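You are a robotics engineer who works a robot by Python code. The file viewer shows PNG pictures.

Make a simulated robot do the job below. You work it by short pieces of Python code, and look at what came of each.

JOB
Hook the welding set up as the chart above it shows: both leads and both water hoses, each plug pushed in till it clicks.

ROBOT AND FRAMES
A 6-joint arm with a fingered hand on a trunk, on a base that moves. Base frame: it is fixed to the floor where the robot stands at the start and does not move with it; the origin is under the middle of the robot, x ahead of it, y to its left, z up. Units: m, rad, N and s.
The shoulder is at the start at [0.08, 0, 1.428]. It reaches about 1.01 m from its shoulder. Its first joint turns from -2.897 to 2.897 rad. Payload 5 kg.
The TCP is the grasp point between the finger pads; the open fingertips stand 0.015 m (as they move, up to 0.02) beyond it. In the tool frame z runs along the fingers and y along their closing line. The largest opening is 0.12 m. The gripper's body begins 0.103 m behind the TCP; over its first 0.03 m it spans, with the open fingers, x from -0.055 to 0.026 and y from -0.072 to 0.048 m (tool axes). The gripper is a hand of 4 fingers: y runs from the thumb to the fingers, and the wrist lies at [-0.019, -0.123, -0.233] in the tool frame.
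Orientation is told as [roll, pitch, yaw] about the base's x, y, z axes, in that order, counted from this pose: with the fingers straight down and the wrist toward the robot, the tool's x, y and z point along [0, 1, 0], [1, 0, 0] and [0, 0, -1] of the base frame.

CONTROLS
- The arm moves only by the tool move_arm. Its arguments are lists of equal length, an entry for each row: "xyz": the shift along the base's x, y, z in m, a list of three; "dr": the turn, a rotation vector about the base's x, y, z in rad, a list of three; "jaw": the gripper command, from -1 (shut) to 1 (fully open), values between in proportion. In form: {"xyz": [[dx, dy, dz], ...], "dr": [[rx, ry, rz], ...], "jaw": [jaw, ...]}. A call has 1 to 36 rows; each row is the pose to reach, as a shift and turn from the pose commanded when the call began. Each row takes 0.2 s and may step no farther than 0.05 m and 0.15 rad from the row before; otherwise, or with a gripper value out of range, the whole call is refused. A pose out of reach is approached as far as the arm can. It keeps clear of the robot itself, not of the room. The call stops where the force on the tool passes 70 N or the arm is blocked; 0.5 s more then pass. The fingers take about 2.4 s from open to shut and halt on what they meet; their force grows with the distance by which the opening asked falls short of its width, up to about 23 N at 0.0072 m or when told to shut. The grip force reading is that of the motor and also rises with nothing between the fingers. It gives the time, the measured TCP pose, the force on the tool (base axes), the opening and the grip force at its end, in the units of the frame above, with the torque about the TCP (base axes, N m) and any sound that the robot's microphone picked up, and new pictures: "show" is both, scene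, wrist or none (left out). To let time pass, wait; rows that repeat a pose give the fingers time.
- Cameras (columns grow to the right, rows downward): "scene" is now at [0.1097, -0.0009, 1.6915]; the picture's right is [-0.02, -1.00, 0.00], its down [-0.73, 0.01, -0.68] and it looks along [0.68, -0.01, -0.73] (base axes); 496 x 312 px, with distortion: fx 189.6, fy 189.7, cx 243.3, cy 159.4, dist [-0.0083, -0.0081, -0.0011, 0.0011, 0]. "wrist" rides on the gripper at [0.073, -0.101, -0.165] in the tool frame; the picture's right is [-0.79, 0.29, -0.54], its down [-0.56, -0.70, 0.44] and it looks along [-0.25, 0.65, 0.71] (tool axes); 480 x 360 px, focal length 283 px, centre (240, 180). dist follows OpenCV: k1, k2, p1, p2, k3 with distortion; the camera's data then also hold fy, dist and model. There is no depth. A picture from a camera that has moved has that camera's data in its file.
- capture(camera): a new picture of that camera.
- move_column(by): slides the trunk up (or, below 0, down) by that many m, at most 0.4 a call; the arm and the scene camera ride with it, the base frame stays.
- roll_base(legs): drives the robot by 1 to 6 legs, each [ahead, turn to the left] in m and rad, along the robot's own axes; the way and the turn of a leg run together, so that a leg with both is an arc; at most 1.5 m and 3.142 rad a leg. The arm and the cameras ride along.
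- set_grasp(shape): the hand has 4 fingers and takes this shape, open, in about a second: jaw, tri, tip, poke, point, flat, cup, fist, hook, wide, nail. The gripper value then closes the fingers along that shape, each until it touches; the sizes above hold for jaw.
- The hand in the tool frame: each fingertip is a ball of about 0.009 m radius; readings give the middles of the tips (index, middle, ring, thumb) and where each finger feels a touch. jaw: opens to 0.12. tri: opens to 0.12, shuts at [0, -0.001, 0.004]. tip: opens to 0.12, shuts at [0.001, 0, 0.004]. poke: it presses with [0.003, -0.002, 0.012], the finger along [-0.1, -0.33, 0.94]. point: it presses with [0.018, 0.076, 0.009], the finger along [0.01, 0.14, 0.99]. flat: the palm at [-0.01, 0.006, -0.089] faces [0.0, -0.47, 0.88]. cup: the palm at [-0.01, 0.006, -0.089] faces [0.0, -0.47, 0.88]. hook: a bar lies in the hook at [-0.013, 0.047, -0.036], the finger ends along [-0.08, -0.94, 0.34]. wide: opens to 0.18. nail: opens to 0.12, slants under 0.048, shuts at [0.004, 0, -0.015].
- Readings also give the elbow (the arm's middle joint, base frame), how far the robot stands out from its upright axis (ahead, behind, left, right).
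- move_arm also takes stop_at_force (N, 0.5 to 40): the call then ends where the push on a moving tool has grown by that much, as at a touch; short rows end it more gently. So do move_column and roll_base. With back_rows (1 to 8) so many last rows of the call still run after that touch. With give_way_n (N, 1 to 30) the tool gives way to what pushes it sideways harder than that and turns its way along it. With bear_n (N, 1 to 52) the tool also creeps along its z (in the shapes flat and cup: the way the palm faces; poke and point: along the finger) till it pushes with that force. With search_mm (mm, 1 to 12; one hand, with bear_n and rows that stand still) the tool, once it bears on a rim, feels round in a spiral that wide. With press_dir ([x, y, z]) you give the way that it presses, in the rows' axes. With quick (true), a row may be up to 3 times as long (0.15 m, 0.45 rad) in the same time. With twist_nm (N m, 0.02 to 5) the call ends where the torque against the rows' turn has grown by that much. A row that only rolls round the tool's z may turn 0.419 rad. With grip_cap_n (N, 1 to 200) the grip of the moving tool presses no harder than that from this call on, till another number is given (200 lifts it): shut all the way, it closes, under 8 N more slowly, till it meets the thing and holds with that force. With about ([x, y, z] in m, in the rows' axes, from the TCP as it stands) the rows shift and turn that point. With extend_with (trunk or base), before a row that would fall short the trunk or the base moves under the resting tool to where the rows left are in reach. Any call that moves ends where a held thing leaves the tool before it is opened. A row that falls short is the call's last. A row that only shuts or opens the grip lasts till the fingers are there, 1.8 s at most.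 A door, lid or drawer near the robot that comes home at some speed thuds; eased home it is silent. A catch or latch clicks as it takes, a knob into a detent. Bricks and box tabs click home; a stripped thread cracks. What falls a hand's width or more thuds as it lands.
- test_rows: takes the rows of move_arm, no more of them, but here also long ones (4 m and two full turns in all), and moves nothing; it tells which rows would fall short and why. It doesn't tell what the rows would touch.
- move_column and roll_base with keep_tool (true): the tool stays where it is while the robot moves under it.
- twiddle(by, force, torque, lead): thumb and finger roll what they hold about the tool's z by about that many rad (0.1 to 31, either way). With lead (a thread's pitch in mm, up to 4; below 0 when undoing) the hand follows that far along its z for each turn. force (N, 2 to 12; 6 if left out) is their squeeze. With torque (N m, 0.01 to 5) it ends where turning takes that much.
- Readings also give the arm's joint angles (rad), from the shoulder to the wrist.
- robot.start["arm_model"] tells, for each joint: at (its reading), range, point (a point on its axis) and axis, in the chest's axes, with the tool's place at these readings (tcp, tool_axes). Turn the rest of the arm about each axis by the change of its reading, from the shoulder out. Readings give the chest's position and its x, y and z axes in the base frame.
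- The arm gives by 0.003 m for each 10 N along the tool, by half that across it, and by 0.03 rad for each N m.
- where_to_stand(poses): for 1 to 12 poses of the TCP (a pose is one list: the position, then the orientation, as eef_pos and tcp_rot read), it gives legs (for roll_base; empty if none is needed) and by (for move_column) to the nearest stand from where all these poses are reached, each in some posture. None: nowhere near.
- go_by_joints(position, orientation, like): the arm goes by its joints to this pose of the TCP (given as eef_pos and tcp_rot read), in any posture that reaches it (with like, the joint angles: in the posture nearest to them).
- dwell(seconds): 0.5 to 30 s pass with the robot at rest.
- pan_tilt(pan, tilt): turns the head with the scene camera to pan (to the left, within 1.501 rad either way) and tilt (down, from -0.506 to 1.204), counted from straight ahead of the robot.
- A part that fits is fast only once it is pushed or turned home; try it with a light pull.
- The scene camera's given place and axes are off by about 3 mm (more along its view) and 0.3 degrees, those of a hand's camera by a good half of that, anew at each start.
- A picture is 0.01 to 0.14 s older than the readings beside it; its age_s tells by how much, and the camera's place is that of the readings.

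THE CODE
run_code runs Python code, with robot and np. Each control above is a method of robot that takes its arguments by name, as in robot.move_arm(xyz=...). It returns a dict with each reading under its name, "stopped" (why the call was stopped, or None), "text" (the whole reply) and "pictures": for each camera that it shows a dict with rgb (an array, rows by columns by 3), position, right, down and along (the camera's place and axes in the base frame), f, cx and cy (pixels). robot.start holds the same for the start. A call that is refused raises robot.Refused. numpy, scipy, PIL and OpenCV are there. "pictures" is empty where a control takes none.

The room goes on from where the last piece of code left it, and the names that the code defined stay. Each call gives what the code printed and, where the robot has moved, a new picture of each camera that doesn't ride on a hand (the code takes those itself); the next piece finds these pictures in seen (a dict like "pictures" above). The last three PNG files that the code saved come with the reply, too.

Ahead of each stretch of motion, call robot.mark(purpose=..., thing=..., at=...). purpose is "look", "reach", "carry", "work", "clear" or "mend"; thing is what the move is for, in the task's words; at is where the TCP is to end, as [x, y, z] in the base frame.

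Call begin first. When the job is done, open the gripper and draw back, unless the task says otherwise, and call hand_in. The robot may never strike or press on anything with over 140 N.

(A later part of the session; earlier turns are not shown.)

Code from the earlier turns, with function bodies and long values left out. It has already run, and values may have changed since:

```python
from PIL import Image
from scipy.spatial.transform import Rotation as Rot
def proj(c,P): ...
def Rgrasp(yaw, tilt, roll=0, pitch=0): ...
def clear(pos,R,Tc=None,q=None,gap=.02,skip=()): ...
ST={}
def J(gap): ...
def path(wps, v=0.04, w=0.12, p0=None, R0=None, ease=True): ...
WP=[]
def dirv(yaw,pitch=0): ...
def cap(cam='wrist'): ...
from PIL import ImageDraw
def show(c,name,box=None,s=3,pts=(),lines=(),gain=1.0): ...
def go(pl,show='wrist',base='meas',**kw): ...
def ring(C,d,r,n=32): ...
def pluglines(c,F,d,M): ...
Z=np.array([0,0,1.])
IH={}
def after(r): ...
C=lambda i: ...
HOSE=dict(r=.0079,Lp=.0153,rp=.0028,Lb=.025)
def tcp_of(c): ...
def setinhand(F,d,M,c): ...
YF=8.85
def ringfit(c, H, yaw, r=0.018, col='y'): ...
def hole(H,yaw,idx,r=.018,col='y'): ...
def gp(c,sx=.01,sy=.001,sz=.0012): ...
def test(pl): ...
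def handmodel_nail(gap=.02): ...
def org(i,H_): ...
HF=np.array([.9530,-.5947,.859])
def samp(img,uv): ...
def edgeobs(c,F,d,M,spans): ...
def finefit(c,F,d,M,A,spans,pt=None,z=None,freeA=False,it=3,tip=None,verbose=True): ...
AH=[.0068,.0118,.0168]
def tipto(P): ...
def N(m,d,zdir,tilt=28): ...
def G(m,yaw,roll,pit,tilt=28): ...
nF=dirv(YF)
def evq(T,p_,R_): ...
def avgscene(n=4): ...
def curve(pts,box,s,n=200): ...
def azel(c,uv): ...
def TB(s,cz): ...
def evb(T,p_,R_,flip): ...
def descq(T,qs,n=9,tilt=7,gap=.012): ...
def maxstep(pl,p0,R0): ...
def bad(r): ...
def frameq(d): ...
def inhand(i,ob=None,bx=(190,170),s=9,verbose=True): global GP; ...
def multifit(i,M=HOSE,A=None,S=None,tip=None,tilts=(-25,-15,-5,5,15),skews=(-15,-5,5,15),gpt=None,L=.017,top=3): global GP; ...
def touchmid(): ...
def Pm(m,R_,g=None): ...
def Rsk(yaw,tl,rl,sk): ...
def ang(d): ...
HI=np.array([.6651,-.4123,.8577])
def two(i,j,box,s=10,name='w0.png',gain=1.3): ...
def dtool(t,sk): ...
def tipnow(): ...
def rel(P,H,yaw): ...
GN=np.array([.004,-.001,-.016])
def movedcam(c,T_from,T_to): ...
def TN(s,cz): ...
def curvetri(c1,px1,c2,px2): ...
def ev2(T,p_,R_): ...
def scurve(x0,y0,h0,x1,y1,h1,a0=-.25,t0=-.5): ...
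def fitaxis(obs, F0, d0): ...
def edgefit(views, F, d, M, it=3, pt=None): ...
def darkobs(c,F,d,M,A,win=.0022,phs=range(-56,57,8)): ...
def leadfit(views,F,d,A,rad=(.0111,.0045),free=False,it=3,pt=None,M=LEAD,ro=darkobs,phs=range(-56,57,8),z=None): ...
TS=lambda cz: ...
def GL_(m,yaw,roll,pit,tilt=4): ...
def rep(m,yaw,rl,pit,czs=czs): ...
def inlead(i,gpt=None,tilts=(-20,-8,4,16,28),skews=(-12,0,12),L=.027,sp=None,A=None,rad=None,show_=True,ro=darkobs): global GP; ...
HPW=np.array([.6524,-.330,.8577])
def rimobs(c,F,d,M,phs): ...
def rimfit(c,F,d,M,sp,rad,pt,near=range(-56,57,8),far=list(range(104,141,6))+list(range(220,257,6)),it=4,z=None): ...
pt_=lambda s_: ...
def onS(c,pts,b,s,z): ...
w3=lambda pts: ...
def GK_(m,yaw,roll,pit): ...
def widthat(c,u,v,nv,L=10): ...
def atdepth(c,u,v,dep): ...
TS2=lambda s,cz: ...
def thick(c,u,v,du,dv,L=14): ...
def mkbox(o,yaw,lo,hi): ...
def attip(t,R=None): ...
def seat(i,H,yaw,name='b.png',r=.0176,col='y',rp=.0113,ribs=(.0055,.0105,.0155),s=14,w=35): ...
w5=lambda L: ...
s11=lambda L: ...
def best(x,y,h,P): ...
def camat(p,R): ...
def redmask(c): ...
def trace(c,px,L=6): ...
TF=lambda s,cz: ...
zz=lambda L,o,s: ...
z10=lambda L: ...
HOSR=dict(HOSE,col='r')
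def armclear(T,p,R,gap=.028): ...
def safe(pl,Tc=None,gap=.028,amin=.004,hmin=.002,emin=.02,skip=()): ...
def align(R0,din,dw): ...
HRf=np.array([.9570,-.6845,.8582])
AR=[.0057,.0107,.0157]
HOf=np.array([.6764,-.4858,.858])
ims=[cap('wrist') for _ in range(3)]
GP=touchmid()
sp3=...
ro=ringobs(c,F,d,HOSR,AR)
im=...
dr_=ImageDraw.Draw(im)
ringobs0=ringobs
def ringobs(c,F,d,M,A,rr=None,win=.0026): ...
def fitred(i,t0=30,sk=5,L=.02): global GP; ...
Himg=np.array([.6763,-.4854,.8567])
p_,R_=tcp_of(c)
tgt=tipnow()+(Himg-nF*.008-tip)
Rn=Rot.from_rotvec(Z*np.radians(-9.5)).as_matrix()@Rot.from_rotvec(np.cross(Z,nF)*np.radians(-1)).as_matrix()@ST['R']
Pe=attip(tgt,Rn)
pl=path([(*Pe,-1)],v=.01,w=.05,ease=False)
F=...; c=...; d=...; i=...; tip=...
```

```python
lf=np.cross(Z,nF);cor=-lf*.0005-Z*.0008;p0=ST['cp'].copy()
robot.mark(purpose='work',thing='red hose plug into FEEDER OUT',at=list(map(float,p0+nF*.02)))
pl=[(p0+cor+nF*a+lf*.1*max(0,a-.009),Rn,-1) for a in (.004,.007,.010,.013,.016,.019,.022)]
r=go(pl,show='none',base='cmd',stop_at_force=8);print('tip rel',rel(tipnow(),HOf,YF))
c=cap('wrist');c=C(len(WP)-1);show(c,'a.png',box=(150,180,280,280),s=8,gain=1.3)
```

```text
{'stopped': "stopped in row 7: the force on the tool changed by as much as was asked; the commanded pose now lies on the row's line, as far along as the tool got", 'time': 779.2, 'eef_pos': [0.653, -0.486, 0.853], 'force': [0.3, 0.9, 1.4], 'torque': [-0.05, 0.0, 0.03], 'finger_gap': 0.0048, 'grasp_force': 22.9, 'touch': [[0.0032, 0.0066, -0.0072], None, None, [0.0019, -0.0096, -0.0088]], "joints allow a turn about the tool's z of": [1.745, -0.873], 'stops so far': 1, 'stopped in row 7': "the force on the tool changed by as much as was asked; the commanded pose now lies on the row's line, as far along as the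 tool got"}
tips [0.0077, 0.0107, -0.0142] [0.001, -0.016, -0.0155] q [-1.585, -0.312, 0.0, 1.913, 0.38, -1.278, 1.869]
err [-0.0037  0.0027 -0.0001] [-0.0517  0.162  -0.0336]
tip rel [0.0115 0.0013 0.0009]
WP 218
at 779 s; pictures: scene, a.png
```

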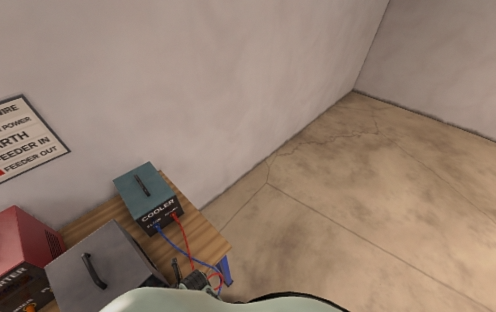

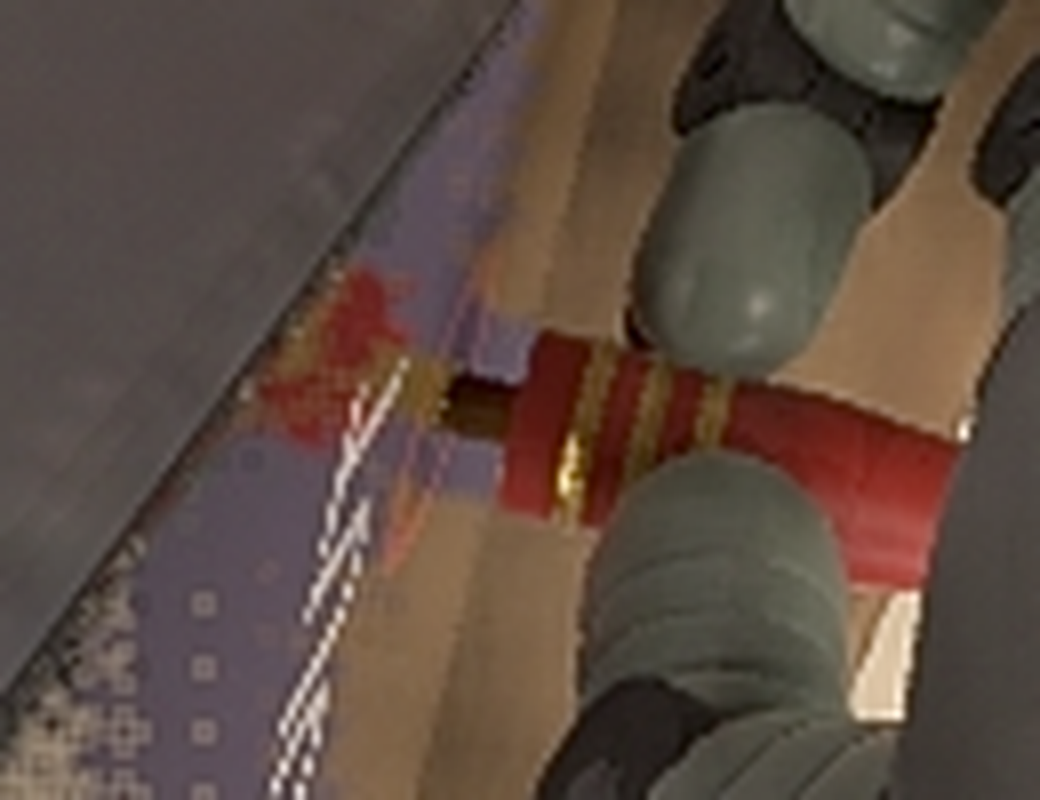

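```python
c,F,d=fitred(218,32,5,L=.018);print(rel(F,Himg,YF),rel(F-d*.047,Himg,YF));off=ST['p']-tcp_of(c)[0];print(off)
mq=Himg+off*.7-nF*.0535-lf*.0065-Z*.002;Rq=Rgrasp(YF+6,15,62)
p0=ST['p'].copy();R0=ST['R'].copy();Jo=J(.027)
pl=[(p0,R0,Jo)]*3+[(a,b,Jo) for a,b,_ in path([(*Pm(mq,Rq,GN),Jo)],v=.009,w=.055)]
print(clear(*Pm(mq+nF*.012,Rq,GN),gap=.008))
if safe(pl,gap=.027):
    r=go(pl,show='none');print(r.get('touch'),rel(ST['p']+ST['R']@GN,HOf,YF))
    c=cap('wrist');c=C(len(WP)-1);p_,R_=tcp_of(c);show(c,'w.png',box=(130,140,290,280),s=6,gain=1.4,pts=[p_+R_@GN],lines=pluglines(c,Himg-nF*.0058,dirv(YF+7),HOSE))
```

```text
F [ 0.669  -0.4869  0.8566] yaw 12.9 pitch -1.1 A [0.0068 0.0118 0.0168] sd [0.0003 0.0008 0.0013 1.2818 2.0856] n 28 36 rms 0.72
in hand F [ 0.0182 -0.0036  0.0024] d [ 0.8649 -0.0537  0.4991] tilt 30.0 skew 3.1
[-0.0074 -0.0004 -0.0001] [-0.0543 -0.0037  0.0009]
[ 0.0019 -0.0001  0.0016]
[(0.017, 'knuck', 'table'), (0.026, 'knuck', 'feed')]
rows 10 arm 0.094@9 hand (0.017, 'knuck', 'table') ev 0.46@9
every row is in reach
{'stopped': None, 'time': 782.2, 'eef_pos': [0.624, -0.4871, 0.848], 'force': [3.0, 1.4, 1.1], 'torque': [0.0, 0.04, 0.09], 'finger_gap': 0.0275, 'grasp_force': 0.1, "joints allow a turn about the tool's z of": [0.873, -3.316], 'stops so far': 1}
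tips [0.0042, 0.023, -0.015] [0.0029, -0.0241, -0.016] q [-1.504, -0.262, 0.0, 1.869, 0.454, -1.48, 1.548]
err [ 0.0016 -0.0007  0.0008] [ 0.2112 -0.3658 -0.2758]
None [-0.0509 -0.0073 -0.0014]
WP 219
at 783 s; pictures: scene, w.png
```

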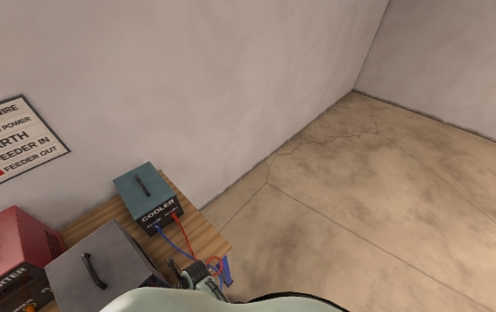

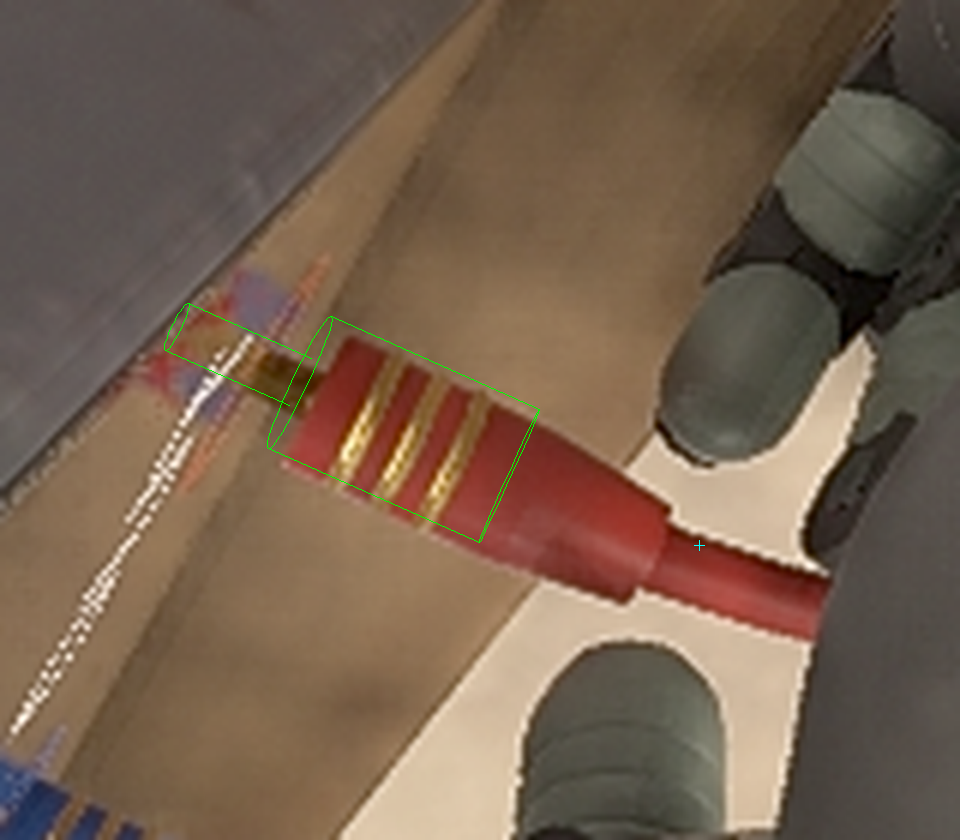

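```python
c=C(219);p_,R_=tcp_of(c);print(p_-ST['p'])
spF=[(0,.001,.004,.0079),(1,.001,.004,.0079),(0,.0195,.024,.0079),(1,.0195,.024,.0079),(0,-.006,-.003,.0028),(1,-.006,-.003,.0028)]
for y0,pt0 in ((YF+7,0),(YF+2,4),(YF+10,-4)):
    d0=dirv(y0,pt0);F,d,_=finefit(c,Himg-d0*.008,d0,HOSR,AH,spF,pt=(Himg,np.eye(3)/.0015),it=6)
    tq=F-d*.047;print(rel(F,Himg,YF),rel(tq,Himg,YF),'tool',R_.T@(tq-p_)-GN)
show(c,'w.png',box=(130,140,290,280),s=6,gain=1.4,pts=[p_+R_@GN,tq,F-d*.041],lines=pluglines(c,F,d,HOSE))
```

```text
[-0.0022  0.0008 -0.0016]
F [ 0.6685 -0.486   0.8568] yaw 14.7 pitch -0.3 A [0.0068 0.0118 0.0169] sd [0.0002 0.0006 0.001  0.7777 1.2123] n 50 36 rms 0.53
[-0.0078  0.0006  0.0001] [-0.0546 -0.0041  0.0004] tool [-0.0018 -0.003   0.0009]
F [ 0.6685 -0.486   0.8568] yaw 14.7 pitch -0.3 A [0.0068 0.0118 0.0169] sd [0.0002 0.0006 0.001  0.7777 1.2122] n 50 36 rms 0.53
[-0.0078  0.0006  0.0001] [-0.0546 -0.0041  0.0004] tool [-0.0018 -0.003   0.0009]
F [ 0.6685 -0.486   0.8568] yaw 14.7 pitch -0.3 A [0.0068 0.0118 0.0169] sd [0.0002 0.0006 0.001  0.7777 1.2123] n 50 36 rms 0.53
[-0.0078  0.0006  0.0001] [-0.0546 -0.0041  0.0004] tool [-0.0018 -0.003   0.0009]
at 783 s; pictures: w.png
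```

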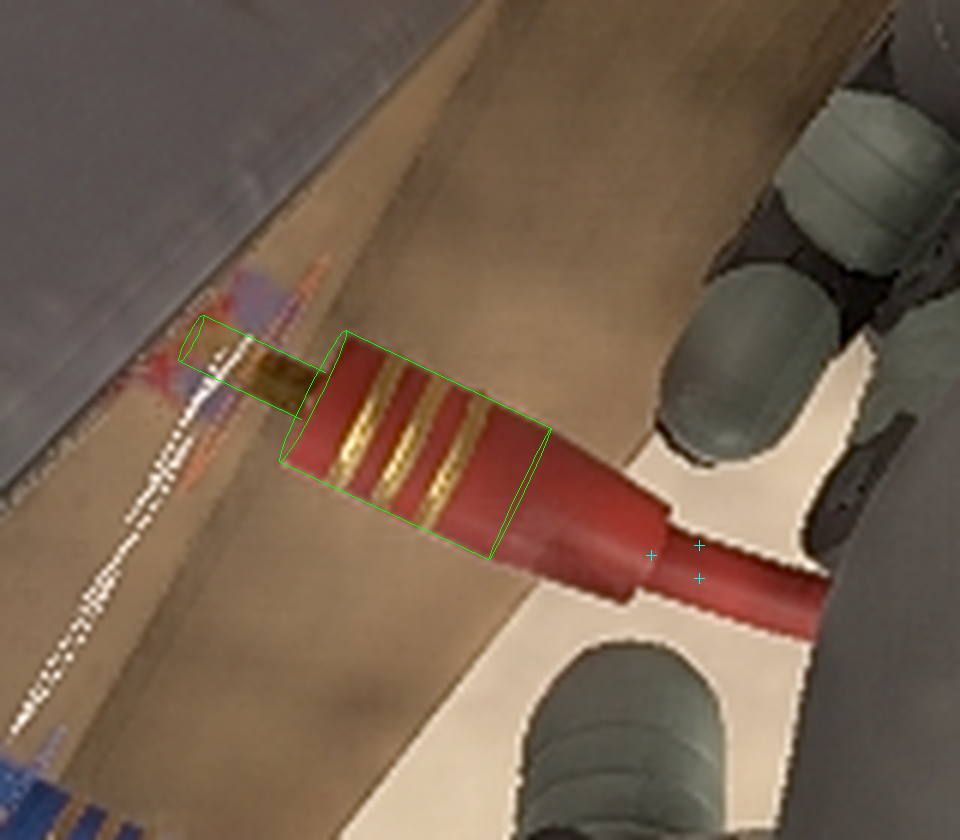

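```python
dl=ST['R']@np.array([-.0022,-.0015,.002])
r=robot.move_arm(xyz=[list(dl*.6)]+[list(dl)]*3,dr=[[0,0,0]]*4,jaw=[J(.024),J(.018),-1,-1]);after(r);ST['jaw']=-1
c=cap('wrist');c=C(len(WP)-1);show(c,'a.png',box=(130,140,290,280),s=6,gain=1.4)
if r['grasp_force']>8 and r['finger_gap']>.001:
    p0=ST['p'].copy();R0=ST['R'].copy()
    pl=[(p0+nF*a+lf*.003*min(1,a/.012),R0,-1) for a in np.arange(.004,.0281,.004)]
    r=go(pl,show='none',stop_at_force=33);print(r.get('heard'),rel(ST['p']+ST['R']@GN,HOf,YF))
    c=cap('wrist');c=C(len(WP)-1);show(c,'w.png',box=(130,140,290,280),s=6,gain=1.4)
```

```text
{'stopped': None, 'time': 788.7, 'eef_pos': [0.6189, -0.4848, 0.8487], 'force': [-0.5, 0.6, -0.7], 'mean force': [0.65, 0.31, 0.03], 'torque': [0.05, 0.05, 0.1], 'finger_gap': 0.0048, 'grasp_force': 23.2, 'touch': [[0.0098, 0.0058, -0.0166], None, None, [0.0102, -0.0069, -0.0154]], "joints allow a turn about the tool's z of": [0.873, -3.491], 'stops so far': 1}
tips [0.0078, 0.0108, -0.0147] [0.0042, -0.0124, -0.0174] q [-1.511, -0.269, 0.0, 1.876, 0.454, -1.48, 1.553]
WP 220
{'stopped': "stopped in row 7: the force on the tool changed by as much as was asked; the commanded pose now lies on the row's line, as far along as the tool got", 'time': 791.5, 'eef_pos': [0.6302, -0.4794, 0.8456], 'force': [-9.0, 0.1, 2.1], 'torque': [-0.03, -0.05, -0.15], 'finger_gap': 0.0052, 'grasp_force': 23.2, 'touch': [[0.0061, 0.0046, -0.0156], None, None, [0.0, -0.0079, -0.018]], "joints allow a turn about the tool's z of": [1.047, -3.665], 'stops so far': 1, 'stopped in row 7': "the force on the tool changed by as much as was asked; the commanded pose now lies on the row's line, as far along as the tool got"}
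tips [0.005, 0.0103, -0.0146] [-0.0049, -0.013, -0.0179] q [-1.531, -0.239, 0.0, 1.843, 0.447, -1.47, 1.583]
err [-0.0159 -0.0019 -0.0031] [-0.1655  0.1776 -0.7979]
None [-0.0436 -0.0006 -0.0038]
WP 221
at 792 s; pictures: scene, a.png, w.png
```

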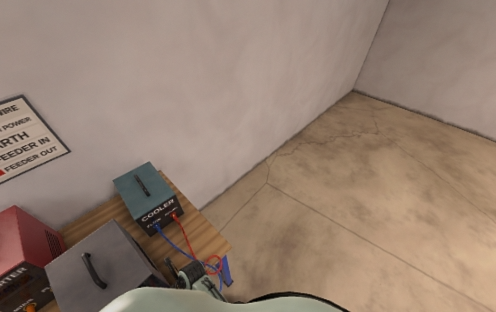

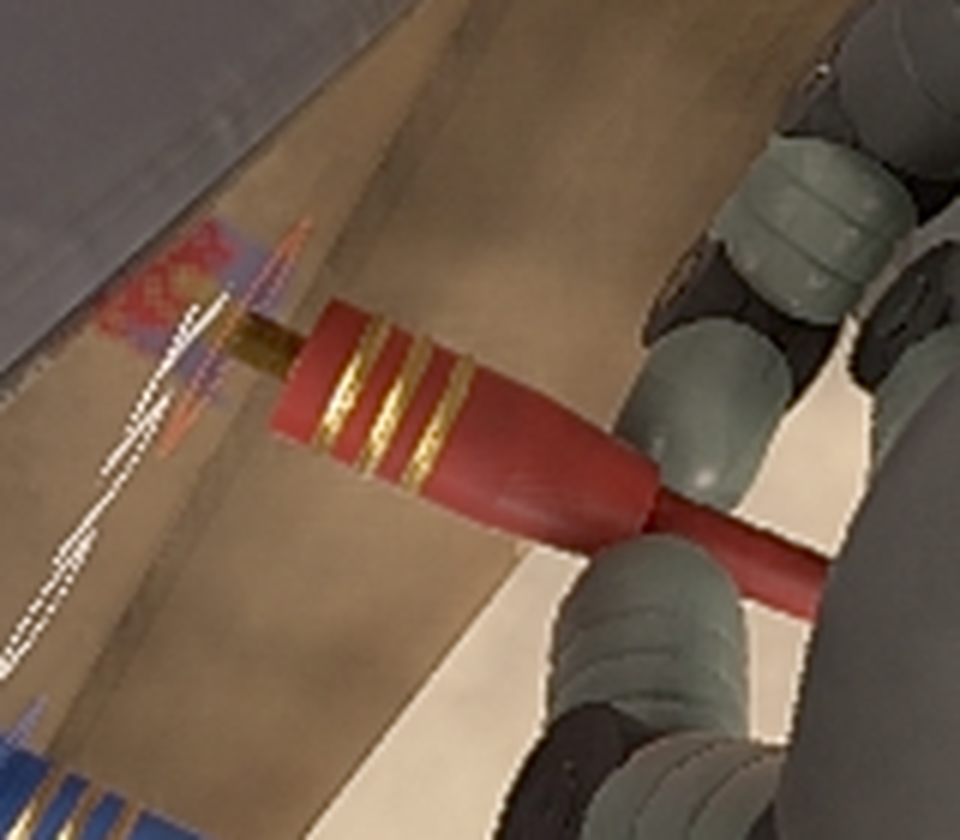

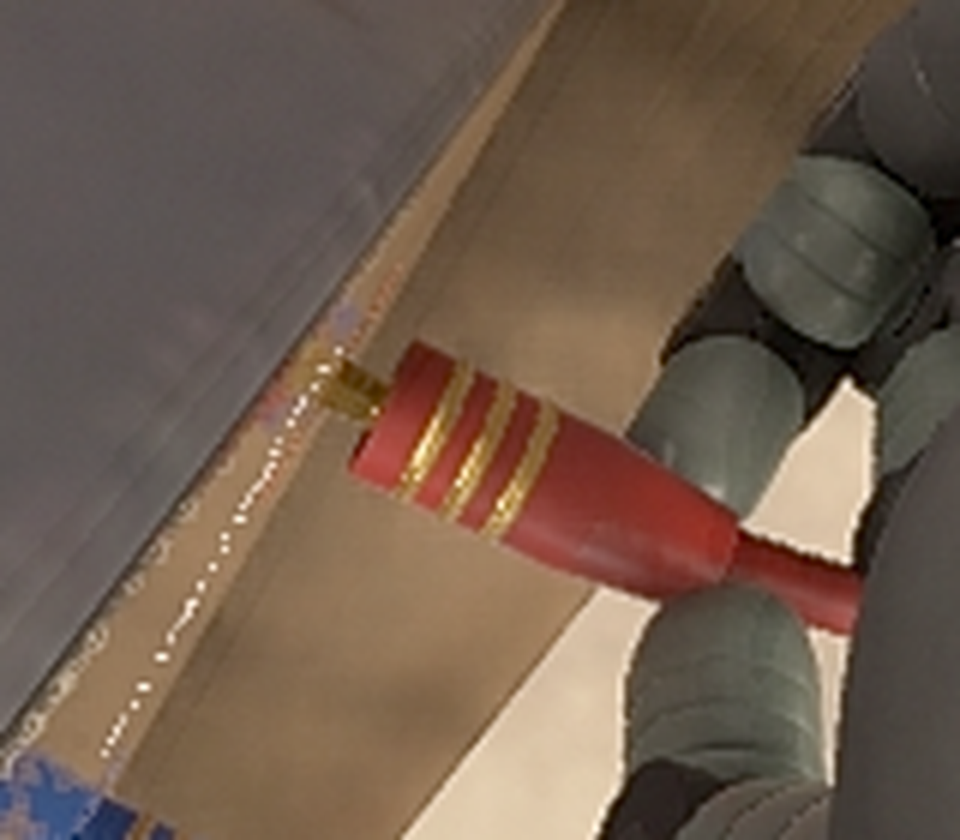

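```python
for i in (219,220,221):
    c=C(i);p_,R_=tcp_of(c);d0=dirv(YF+3,0)
    F,d,_=finefit(c,Himg-d0*.008,d0,HOSR,AH,spF[:2]+[(0,.0195,.024,.0079),(1,.0195,.024,.0079)]+spF[4:],pt=(Himg,np.eye(3)/.002),it=6)
    print(i,rel(F,Himg,YF),rel(F-d*.041,Himg,YF),'tail in tool',R_.T@(F-d*.041-p_))
show(c,'w.png',box=(130,140,290,280),s=6,gain=1.4,lines=pluglines(c,F,d,HOSE)+[ring(Himg,nF,.0125)])
# the seated IN plug as a yardstick for the socket axis
c=C(213);show(c,'a.png',box=(95,245,205,325),s=9,gain=1.3,lines=pluglines(c,HI,nF,HOSE))
F,d,_=finefit(c,HI,nF,HOSE,AH,spF[:4],pt=(HI,np.eye(3)/.002),it=6)
```

```text
F [ 0.6685 -0.4859  0.8567] yaw 14.7 pitch -0.3 A [0.0068 0.0118 0.0169] sd [0.0002 0.0007 0.0012 0.7798 1.2164] n 50 36 rms 0.53
219 [-0.0078  0.0007  0.    ] [-0.0486 -0.0035  0.0003] tail in tool [ 0.008  -0.0039 -0.0135]
F [ 0.6697 -0.4878  0.8563] yaw 15.7 pitch -0.8 A [0.0068 0.0118 0.0168] sd [0.0002 0.0006 0.0011 0.7558 1.2275] n 51 36 rms 0.64
220 [-0.0069 -0.0013 -0.0004] [-0.0476 -0.0062  0.0002] tail in tool [ 0.0119 -0.0025 -0.0165]
F [ 0.6696 -0.4864  0.8552] yaw 12.4 pitch 1.9 A [0.0068 0.0118 0.0168] sd [0.0002 0.0006 0.0011 0.7193 1.2154] n 51 35 rms 0.59
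221 [-0.0068  0.     -0.0015] [-0.0477 -0.0025 -0.0029] tail in tool [ 0.0025 -0.0038 -0.0189]
F [ 0.6642 -0.4122  0.858 ] yaw 12.2 pitch 0.4 A [0.0068 0.0118 0.0168] sd [0.0002 0.0011 0.001  1.1128 1.1285] n 48 24 rms 0.32
at 792 s; pictures: w.png, a.png
```

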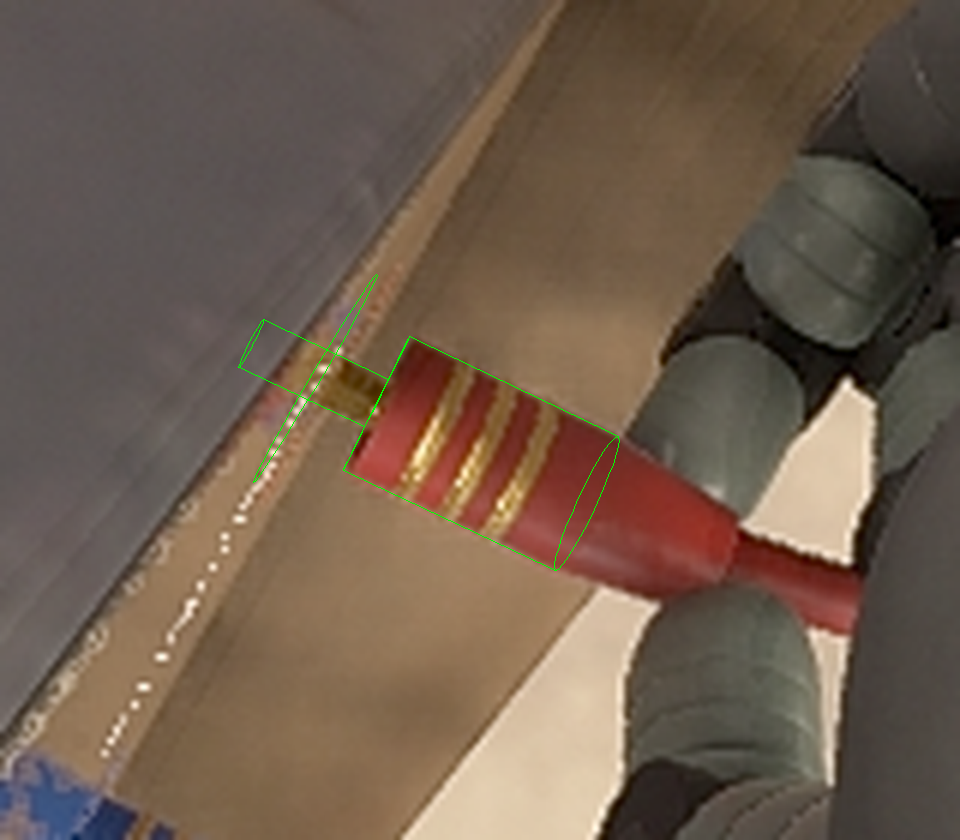

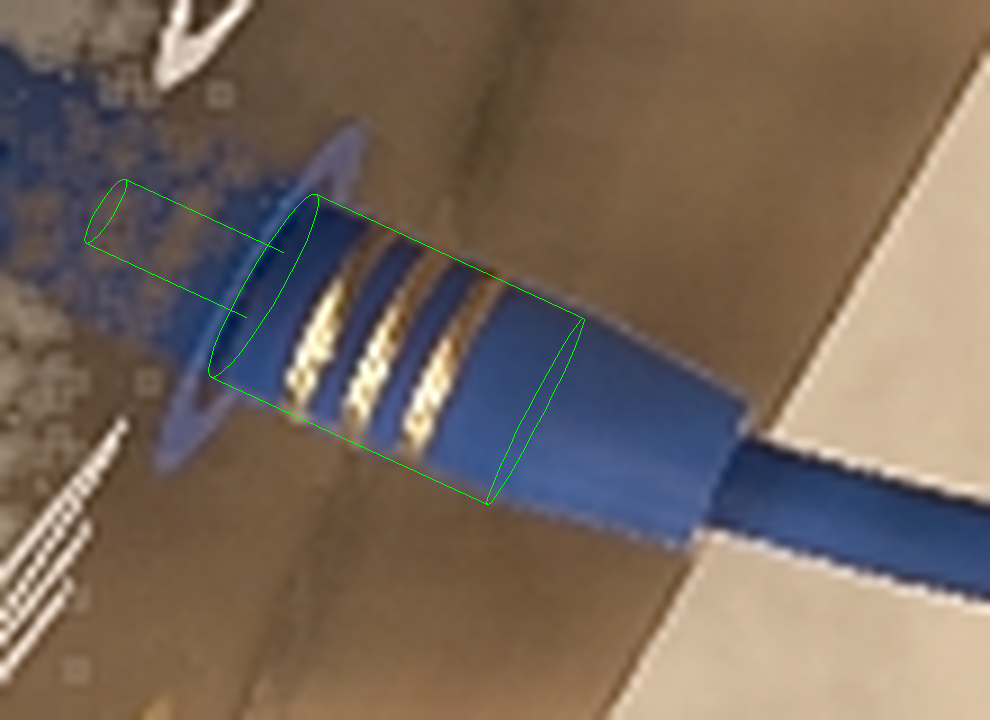

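```python
def fs(r): f=np.array(r.get('mean force',r['force']));return np.array([f@nF,f@lf,f[2]]).round(1)
dl=Z*.0035+lf*.002
r=robot.move_arm(xyz=[list(dl*.5)]+[list(dl)]*4,dr=[[0,0,0]]*5,jaw=[-1]*5);after(r);print('axial, left, up',fs(r),rel(ST['p']+ST['R']@GN,HOf,YF))
c=cap('wrist');c=C(len(WP)-1);p_,R_=tcp_of(c);d0=dirv(YF+3,0)
F,d,_=finefit(c,Himg-d0*.007,d0,HOSR,AH,spF,pt=(Himg,np.eye(3)/.002),it=6);print(rel(F,Himg,YF),rel(F-d*.041,Himg,YF),'tail in tool',R_.T@(F-d*.041-p_))
show(c,'w.png',box=(130,140,290,280),s=6,gain=1.4)
```

```text
{'stopped': None, 'time': 792.6, 'eef_pos': [0.6296, -0.4797, 0.8458], 'force': [-9.5, -3.1, -0.5], 'mean force': [-9.22, -3.24, 0.0], 'torque': [0.01, 0.0, -0.15], 'finger_gap': 0.0051, 'grasp_force': 23.0, 'touch': [[0.0065, 0.0045, -0.016], None, None, [0.0003, -0.008, -0.0175]], "joints allow a turn about the tool's z of": [1.047, -3.491], 'stops so far': 1}
tips [0.005, 0.0103, -0.0146] [-0.005, -0.0116, -0.0182] q [-1.532, -0.239, 0.0, 1.848, 0.449, -1.478, 1.588]
axial, left, up [-9.6 -1.8  0. ] [-0.0442 -0.0009 -0.0036]
WP 222
F [ 0.6696 -0.4855  0.8558] yaw 11.5 pitch 1.0 A [0.0067 0.0119 0.0168] sd [0.0003 0.0007 0.0012 0.7855 1.3146] n 50 36 rms 0.73
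[-0.0066  0.0009 -0.0009] [-0.0476 -0.0009 -0.0016] tail in tool [ 0.0022 -0.0028 -0.0178]
at 793 s; pictures: scene, w.png
```

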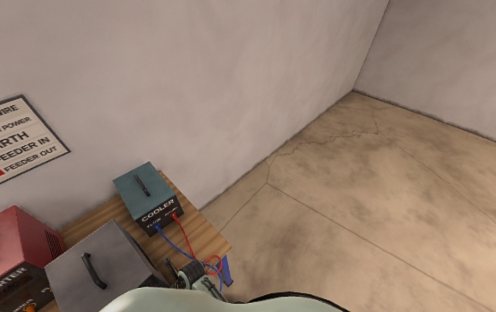

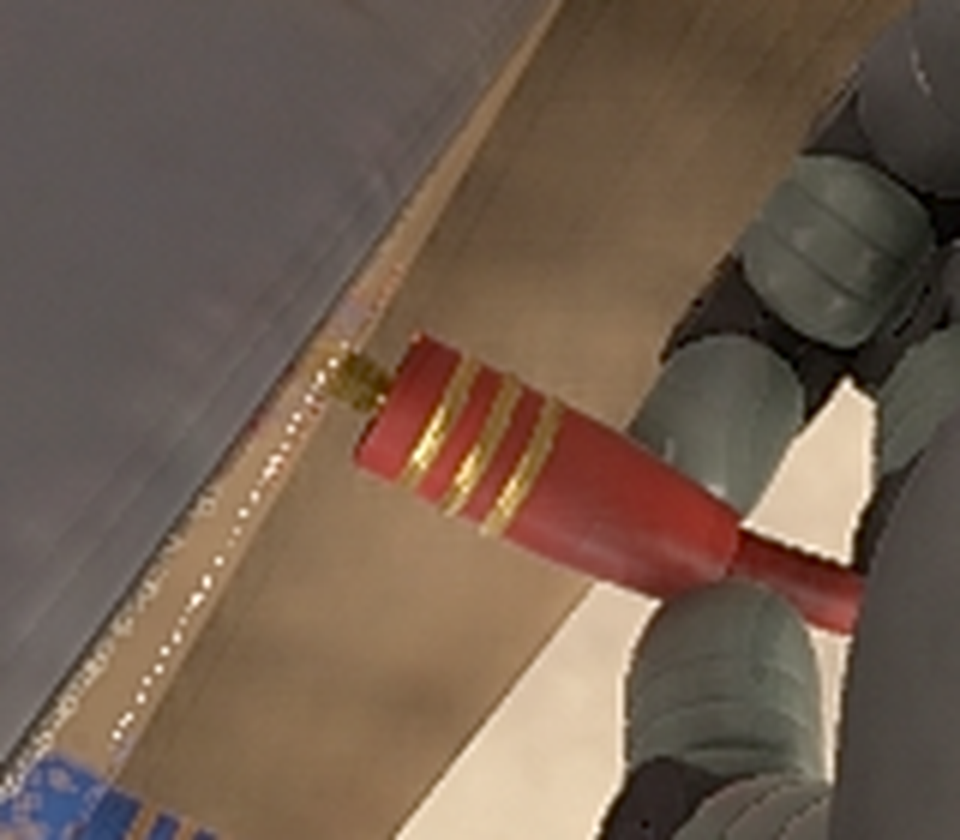

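```python
r=robot.move_arm(xyz=[list(nF*a+(Z*.003+lf*.0005)*min(1,a/.014)) for a in (.004,.008,.012,.016,.019,.022)],dr=[[0,0,0]]*6,jaw=[-1]*6,stop_at_force=29);after(r);print(r.get('heard'),'axial, left, up',fs(r),rel(ST['p']+ST['R']@GN,HOf,YF))
c=cap('wrist');c=C(len(WP)-1);show(c,'w.png',box=(130,140,290,280),s=6,gain=1.4)
```

```text
stopped in row 6: the force on the tool changed by as much as was asked; the commanded pose now lies on the row's line, as far along as the tool got
{'stopped': "stopped in row 6: the force on the tool changed by as much as was asked; the commanded pose now lies on the row's line, as far along as the tool got", 'time': 794.6, 'eef_pos': [0.6354, -0.478, 0.8476], 'force': [-10.4, -1.7, 1.7], 'torque': [0.01, -0.03, -0.15], 'finger_gap': 0.0053, 'grasp_force': 22.7, 'touch': [[0.0057, 0.0047, -0.0158], None, None, [-0.0001, -0.0074, -0.0177]], "joints allow a turn about the tool's z of": [1.047, -3.665], 'heard': 'snap', 'stops so far': 1, 'stopped in row 6': "the force on the tool changed by as much as was asked; the commanded pose now lies on the row's line, as far along as the tool got"}
tips [0.005, 0.0103, -0.0146] [-0.005, -0.0135, -0.0193] q [-1.541, -0.223, 0.0, 1.838, 0.443, -1.482, 1.613]
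snap axial, left, up [-10.5  -0.1   1.7] [-0.0383 -0.0001 -0.0018]
WP 223
at 795 s; pictures: scene, w.png
```

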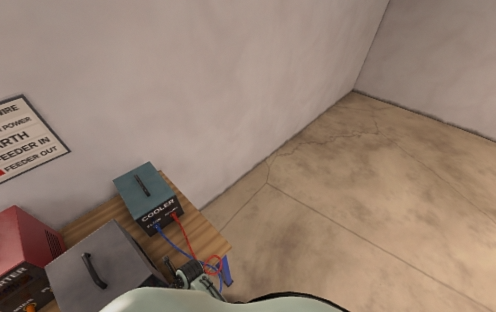

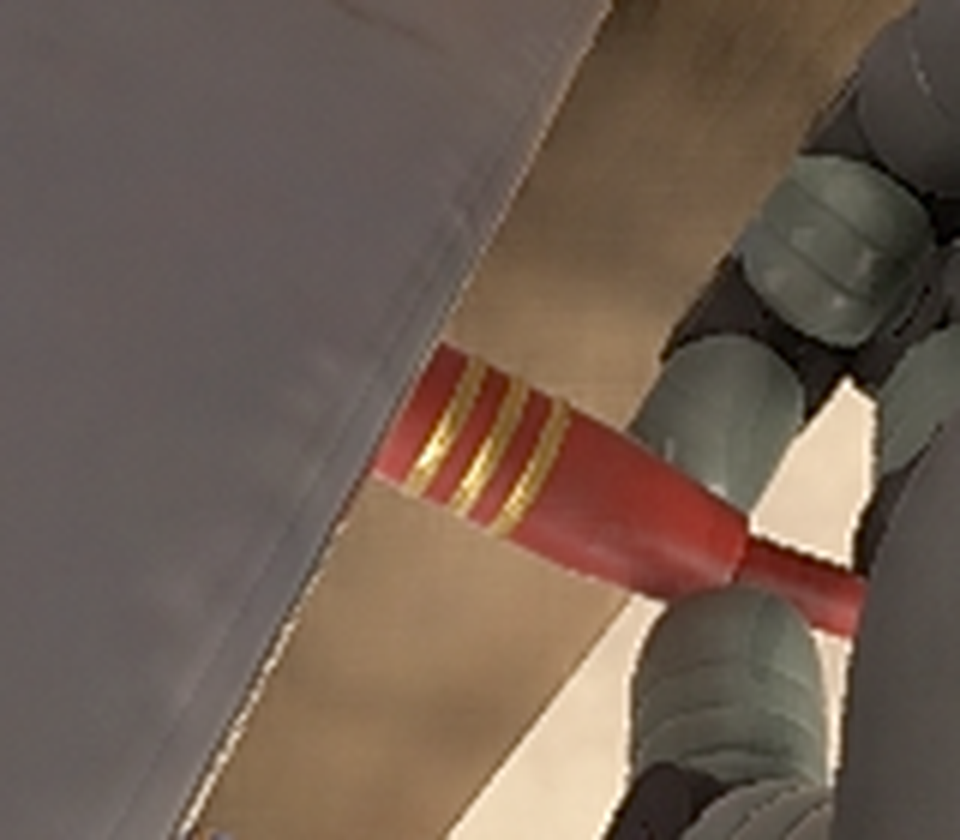

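```python
r=robot.move_arm(xyz=[list(-nF*a) for a in (.003,.006,.006)],dr=[[0,0,0]]*3,jaw=[-1]*3);after(r);print(fs(r))
f=fs(r)[0]
if f<3:
    r=robot.move_arm(xyz=[list(-nF*a) for a in (.002,.004,.006,.008)],dr=[[0,0,0]]*4,jaw=[-1]*4,stop_at_force=float(max(2,4.5-f)));after(r);print(fs(r),rel(ST['p']+ST['R']@GN,HOf,YF))
c=cap('wrist');c=C(len(WP)-1);show(c,'w.png',box=(130,140,290,280),s=6,gain=1.4)
```

```text
{'stopped': None, 'time': 795.3, 'eef_pos': [0.6353, -0.4771, 0.8459], 'force': [-2.3, -0.7, 3.4], 'torque': [-0.05, 0.03, -0.01], 'finger_gap': 0.0052, 'grasp_force': 23.4, 'touch': [[0.0064, 0.0044, -0.0158], None, None, [0.0007, -0.008, -0.0184]], "joints allow a turn about the tool's z of": [1.047, -3.665], 'stops so far': 1}
tips [0.005, 0.0103, -0.0146] [-0.005, -0.0135, -0.0193] q [-1.541, -0.229, 0.0, 1.843, 0.443, -1.48, 1.607]
[-2.4 -0.3  3.4]

{'stopped': None, 'time': 796.6, 'eef_pos': [0.6287, -0.4802, 0.8475], 'force': [4.7, 1.0, 1.6], 'torque': [-0.04, 0.07, 0.17], 'finger_gap': 0.0052, 'grasp_force': 22.9, 'touch': [[0.0068, 0.0038, -0.0173], None, None, [0.0061, -0.0075, -0.0181]], "joints allow a turn about the tool's z of": [1.047, -3.491], 'stops so far': 1}
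tips [0.005, 0.0103, -0.0146] [0.0003, -0.0125, -0.0171] q [-1.538, -0.241, 0.0, 1.854, 0.445, -1.484, 1.599]
[4.8 0.3 1.6] [-0.0452 -0.0012 -0.0019]
WP 224
at 797 s; pictures: scene, w.png
```

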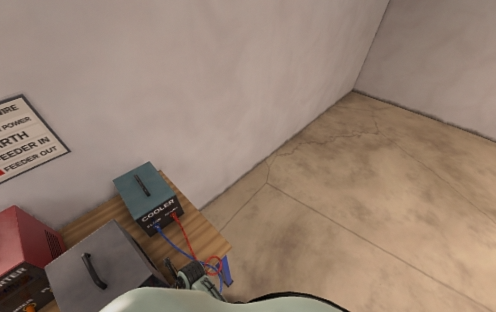

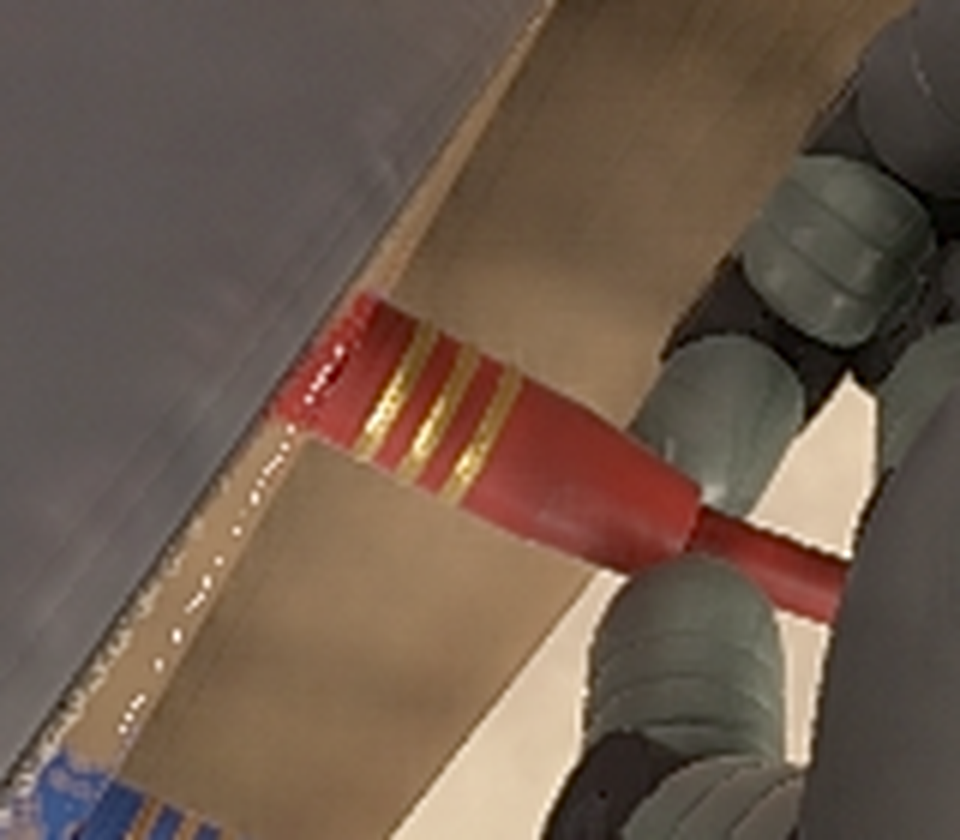

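```python
show(C(224),'w.png',s=2.5,gain=1.3)
s5=avgscene(4);show(s5,'b.png',box=(140,215,270,312),s=8,gain=1.3)
```

```text
at 797 s; pictures: w.png, b.png
```

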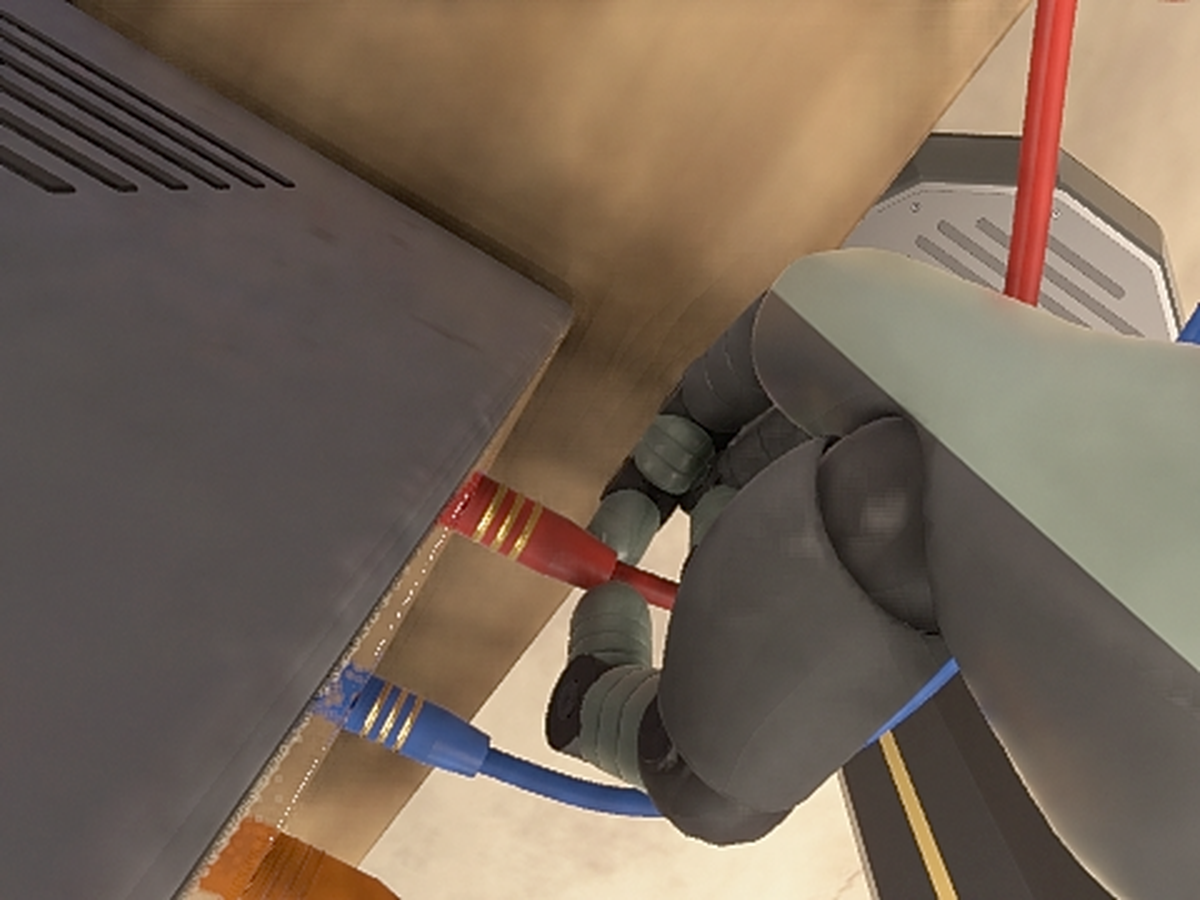

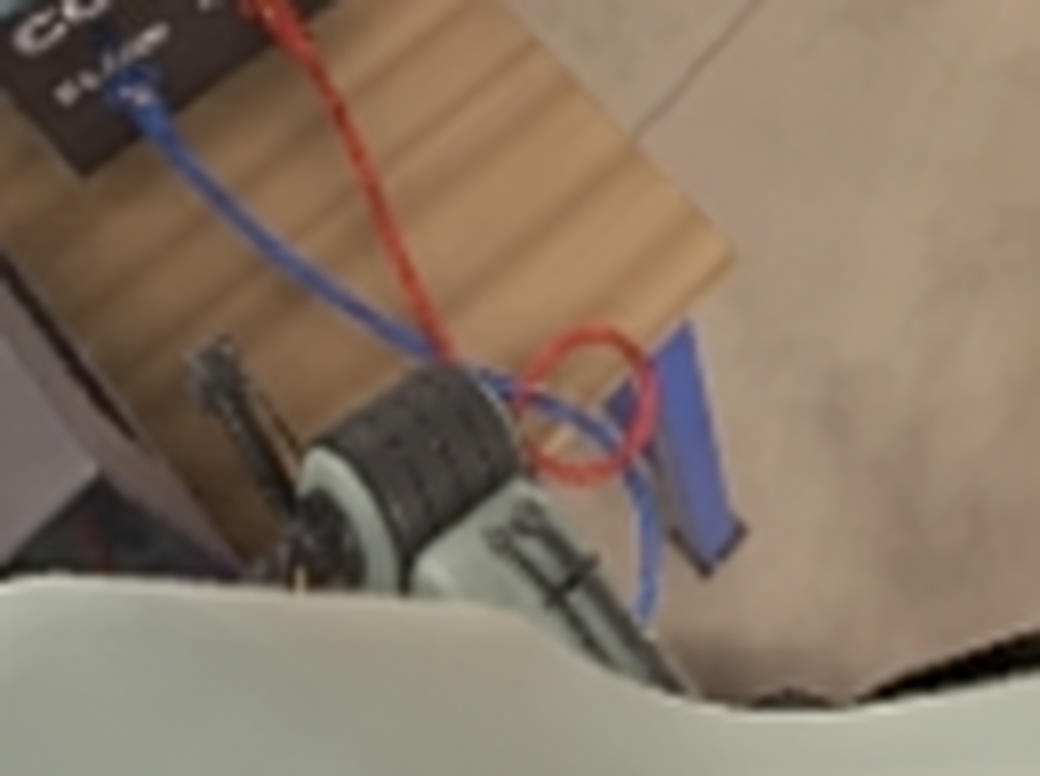

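```python
p0=ST['p'].copy()+nF*.002;R0=ST['R'].copy();m0=p0+R0@GN;Jo=J(.036)
rest=path([(*Pm(m0-lf*.02+Z*.008,R0,GN),Jo),(*Pm(m0-lf*.034+Z*.04,Rgrasp(YF+6,16,58),GN),Jo),(*Pm((.60,-.55,.99),Rgrasp(22,22,45),GN),J(.05)),(*Pm((.585,-.575,1.09),Rgrasp(30,26,30),GN),J(.07))],v=.03,w=.09,p0=p0,R0=R0)
pl=[(p0,R0,Jo)]*3+[(a,b,max(j,Jo)) for a,b,j in rest]
if safe(pl,gap=.04):
    robot.mark(purpose='clear',thing='red hose plug in FEEDER OUT',at=list(map(float,pl[-1][0])))
    r=go(pl,show='none');c=cap('wrist');show(C(len(WP)-1),'w.png',s=2.5,gain=1.3)
```

```text
rows 14 arm 0.083@0 hand (0.018, 'knuck', 'table') ev -0.14@13
at 797 s; pictures: none, as the robot has not moved
```

```python
for m in [(.60,-.58,1.05),(.62,-.60,1.06),(.62,-.64,1.05),(.60,-.62,1.02)]:
    for a in [(30,26,30),(40,30,25),(45,35,30),(25,35,40),(50,25,10)]:
        P=Pm(m,Rgrasp(*a),GN);cc=camat(*P);print(m,a,round(ev2(ST['Tc'],*P),2),clear(*P,gap=.07)[0],proj(cc,[HOf,HI,HPW,HRf,HF]).round().tolist())
```

```text
(0.6, -0.58, 1.05) (30, 26, 30) -0.02 (0.095, 'index', 'feed') [[155.0, 239.0], [116.0, 284.0], [70.0, 337.0], [146.0, 19.0], [101.0, 54.0]]
(0.6, -0.58, 1.05) (40, 30, 25) -0.03 (0.09, 'index', 'feed') [[161.0, 241.0], [116.0, 280.0], [62.0, 326.0], [186.0, 37.0], [141.0, 63.0]]
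(0.6, -0.58, 1.05) (45, 35, 30) -0.0 (0.086, 'index', 'feed') [[179.0, 228.0], [137.0, 263.0], [90.0, 303.0], [205.0, 21.0], [161.0, 51.0]]
(0.6, -0.58, 1.05) (25, 35, 40) -0.02 (0.096, 'index', 'feed') [[187.0, 235.0], [162.0, 281.0], [135.0, 332.0], [128.0, 20.0], [97.0, 69.0]]
(0.6, -0.58, 1.05) (50, 25, 10) -0.03 (0.084, 'index', 'feed') [[137.0, 254.0], [76.0, 284.0], [-5.0, 323.0], [213.0, 80.0], [166.0, 90.0]]
(0.62, -0.6, 1.06) (30, 26, 30) -0.01 (0.091, 'thumb', 'feed') [[155.0, 260.0], [116.0, 305.0], [70.0, 359.0], [146.0, 39.0], [102.0, 74.0]]
(0.62, -0.6, 1.06) (40, 30, 25) -0.01 (0.096, 'thumb', 'feed') [[158.0, 262.0], [113.0, 302.0], [59.0, 349.0], [183.0, 55.0], [138.0, 81.0]]
(0.62, -0.6, 1.06) (45, 35, 30) 0.02 (0.093, 'index', 'feed') [[175.0, 249.0], [134.0, 283.0], [88.0, 323.0], [202.0, 40.0], [158.0, 69.0]]
(0.62, -0.6, 1.06) (25, 35, 40) -0.0 (0.091, 'thumb', 'feed') [[191.0, 254.0], [167.0, 299.0], [140.0, 349.0], [133.0, 41.0], [102.0, 88.0]]
(0.62, -0.6, 1.06) (50, 25, 10) -0.03 (0.093, 'index', 'feed') [[126.0, 276.0], [63.0, 308.0], [-21.0, 351.0], [206.0, 93.0], [159.0, 104.0]]
(0.62, -0.64, 1.05) (30, 26, 30) 0.02 (0.11, 'thumb', 'feed') [[128.0, 282.0], [87.0, 329.0], [38.0, 386.0], [123.0, 50.0], [77.0, 86.0]]
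(0.62, -0.64, 1.05) (40, 30, 25) 0.02 (0.115, 'thumb', 'feed') [[128.0, 280.0], [80.0, 321.0], [23.0, 371.0], [161.0, 62.0], [114.0, 89.0]]
(0.62, -0.64, 1.05) (45, 35, 30) 0.06 (0.119, 'thumb', 'feed') [[148.0, 264.0], [106.0, 300.0], [58.0, 340.0], [180.0, 48.0], [135.0, 78.0]]
(0.62, -0.64, 1.05) (25, 35, 40) 0.04 (0.111, 'thumb', 'feed') [[172.0, 278.0], [147.0, 324.0], [120.0, 375.0], [115.0, 58.0], [84.0, 107.0]]
(0.62, -0.64, 1.05) (50, 25, 10) -0.01 (0.12, 'thumb', 'feed') [[89.0, 286.0], [19.0, 322.0], [-75.0, 368.0], [185.0, 93.0], [135.0, 104.0]]
(0.6, -0.62, 1.02) (30, 26, 30) 0.05 (0.109, 'thumb', 'feed') [[122.0, 261.0], [78.0, 311.0], [24.0, 371.0], [117.0, 19.0], [68.0, 57.0]]
(0.6, -0.62, 1.02) (40, 30, 25) 0.05 (0.115, 'thumb', 'feed') [[125.0, 257.0], [74.0, 300.0], [13.0, 352.0], [160.0, 34.0], [111.0, 62.0]]
(0.6, -0.62, 1.02) (45, 35, 30) -0.04 (0.118, 'thumb', 'feed') [[144.0, 243.0], [99.0, 281.0], [48.0, 324.0], [179.0, 20.0], [131.0, 51.0]]
(0.6, -0.62, 1.02) (25, 35, 40) 0.0 (0.107, 'thumb', 'feed') [[160.0, 262.0], [134.0, 311.0], [104.0, 366.0], [101.0, 30.0], [67.0, 81.0]]
(0.6, -0.62, 1.02) (50, 25, 10) 0.03 (0.118, 'index', 'feed') [[96.0, 258.0], [24.0, 292.0], [-73.0, 338.0], [192.0, 70.0], [141.0, 80.0]]
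at 797 s; pictures: none, as the robot has not moved
```

```python
done=False
for m,a in [((.65,-.66,1.08),(35,36,36)),((.66,-.68,1.08),(35,38,36)),((.67,-.70,1.07),(35,38,38))]:
    rest=path([(*Pm(m0-lf*.02+Z*.008,R0,GN),Jo),(*Pm(m0-lf*.034+Z*.04,Rgrasp(YF+6,16,58),GN),Jo),(*Pm((.625,-.565,.975),Rgrasp(20,24,50),GN),J(.05)),(*Pm(m,Rgrasp(*a),GN),J(.08))],v=.03,w=.09,p0=p0,R0=R0)
    pl=[(p0,R0,Jo)]*3+[(a_,b_,max(j,Jo)) for a_,b_,j in rest]
    print(proj(camat(*pl[-1][:2]),[HOf,HI,HPW,HRf,HF]).round().tolist())
    if safe(pl,gap=.05,emin=.05):
        robot.mark(purpose='clear',thing='red hose plug in FEEDER OUT',at=list(map(float,pl[-1][0])))
        r=go(pl,show='none');c=cap('wrist');show(C(len(WP)-1),'w.png',s=2.5,gain=1.3);break
```

```text
[[174.0, 293.0], [143.0, 332.0], [108.0, 376.0], [158.0, 79.0], [121.0, 117.0]]
rows 15 arm 0.083@0 hand (0.018, 'knuck', 'table') ev 0.06@14
every row is in reach
{'stopped': None, 'time': 800.1, 'eef_pos': [0.6479, -0.6474, 1.0659], 'force': [-0.4, -0.4, 0.0], 'torque': [-0.03, -0.01, 0.01], 'finger_gap': 0.08, 'grasp_force': 0.0, "joints allow a turn about the tool's z of": [0.0, -0.524], 'stops so far': 1}
tips [0.0, 0.049, 0.0054] [-0.0002, -0.0502, 0.0041] q [-1.082, -0.194, 0.0, 2.505, 0.361, -1.918, 1.159]
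err [-0.0025  0.0024 -0.0011] [ 0.153   0.35   -0.1444]
WP 225
at 800 s; pictures: scene, w.png
```

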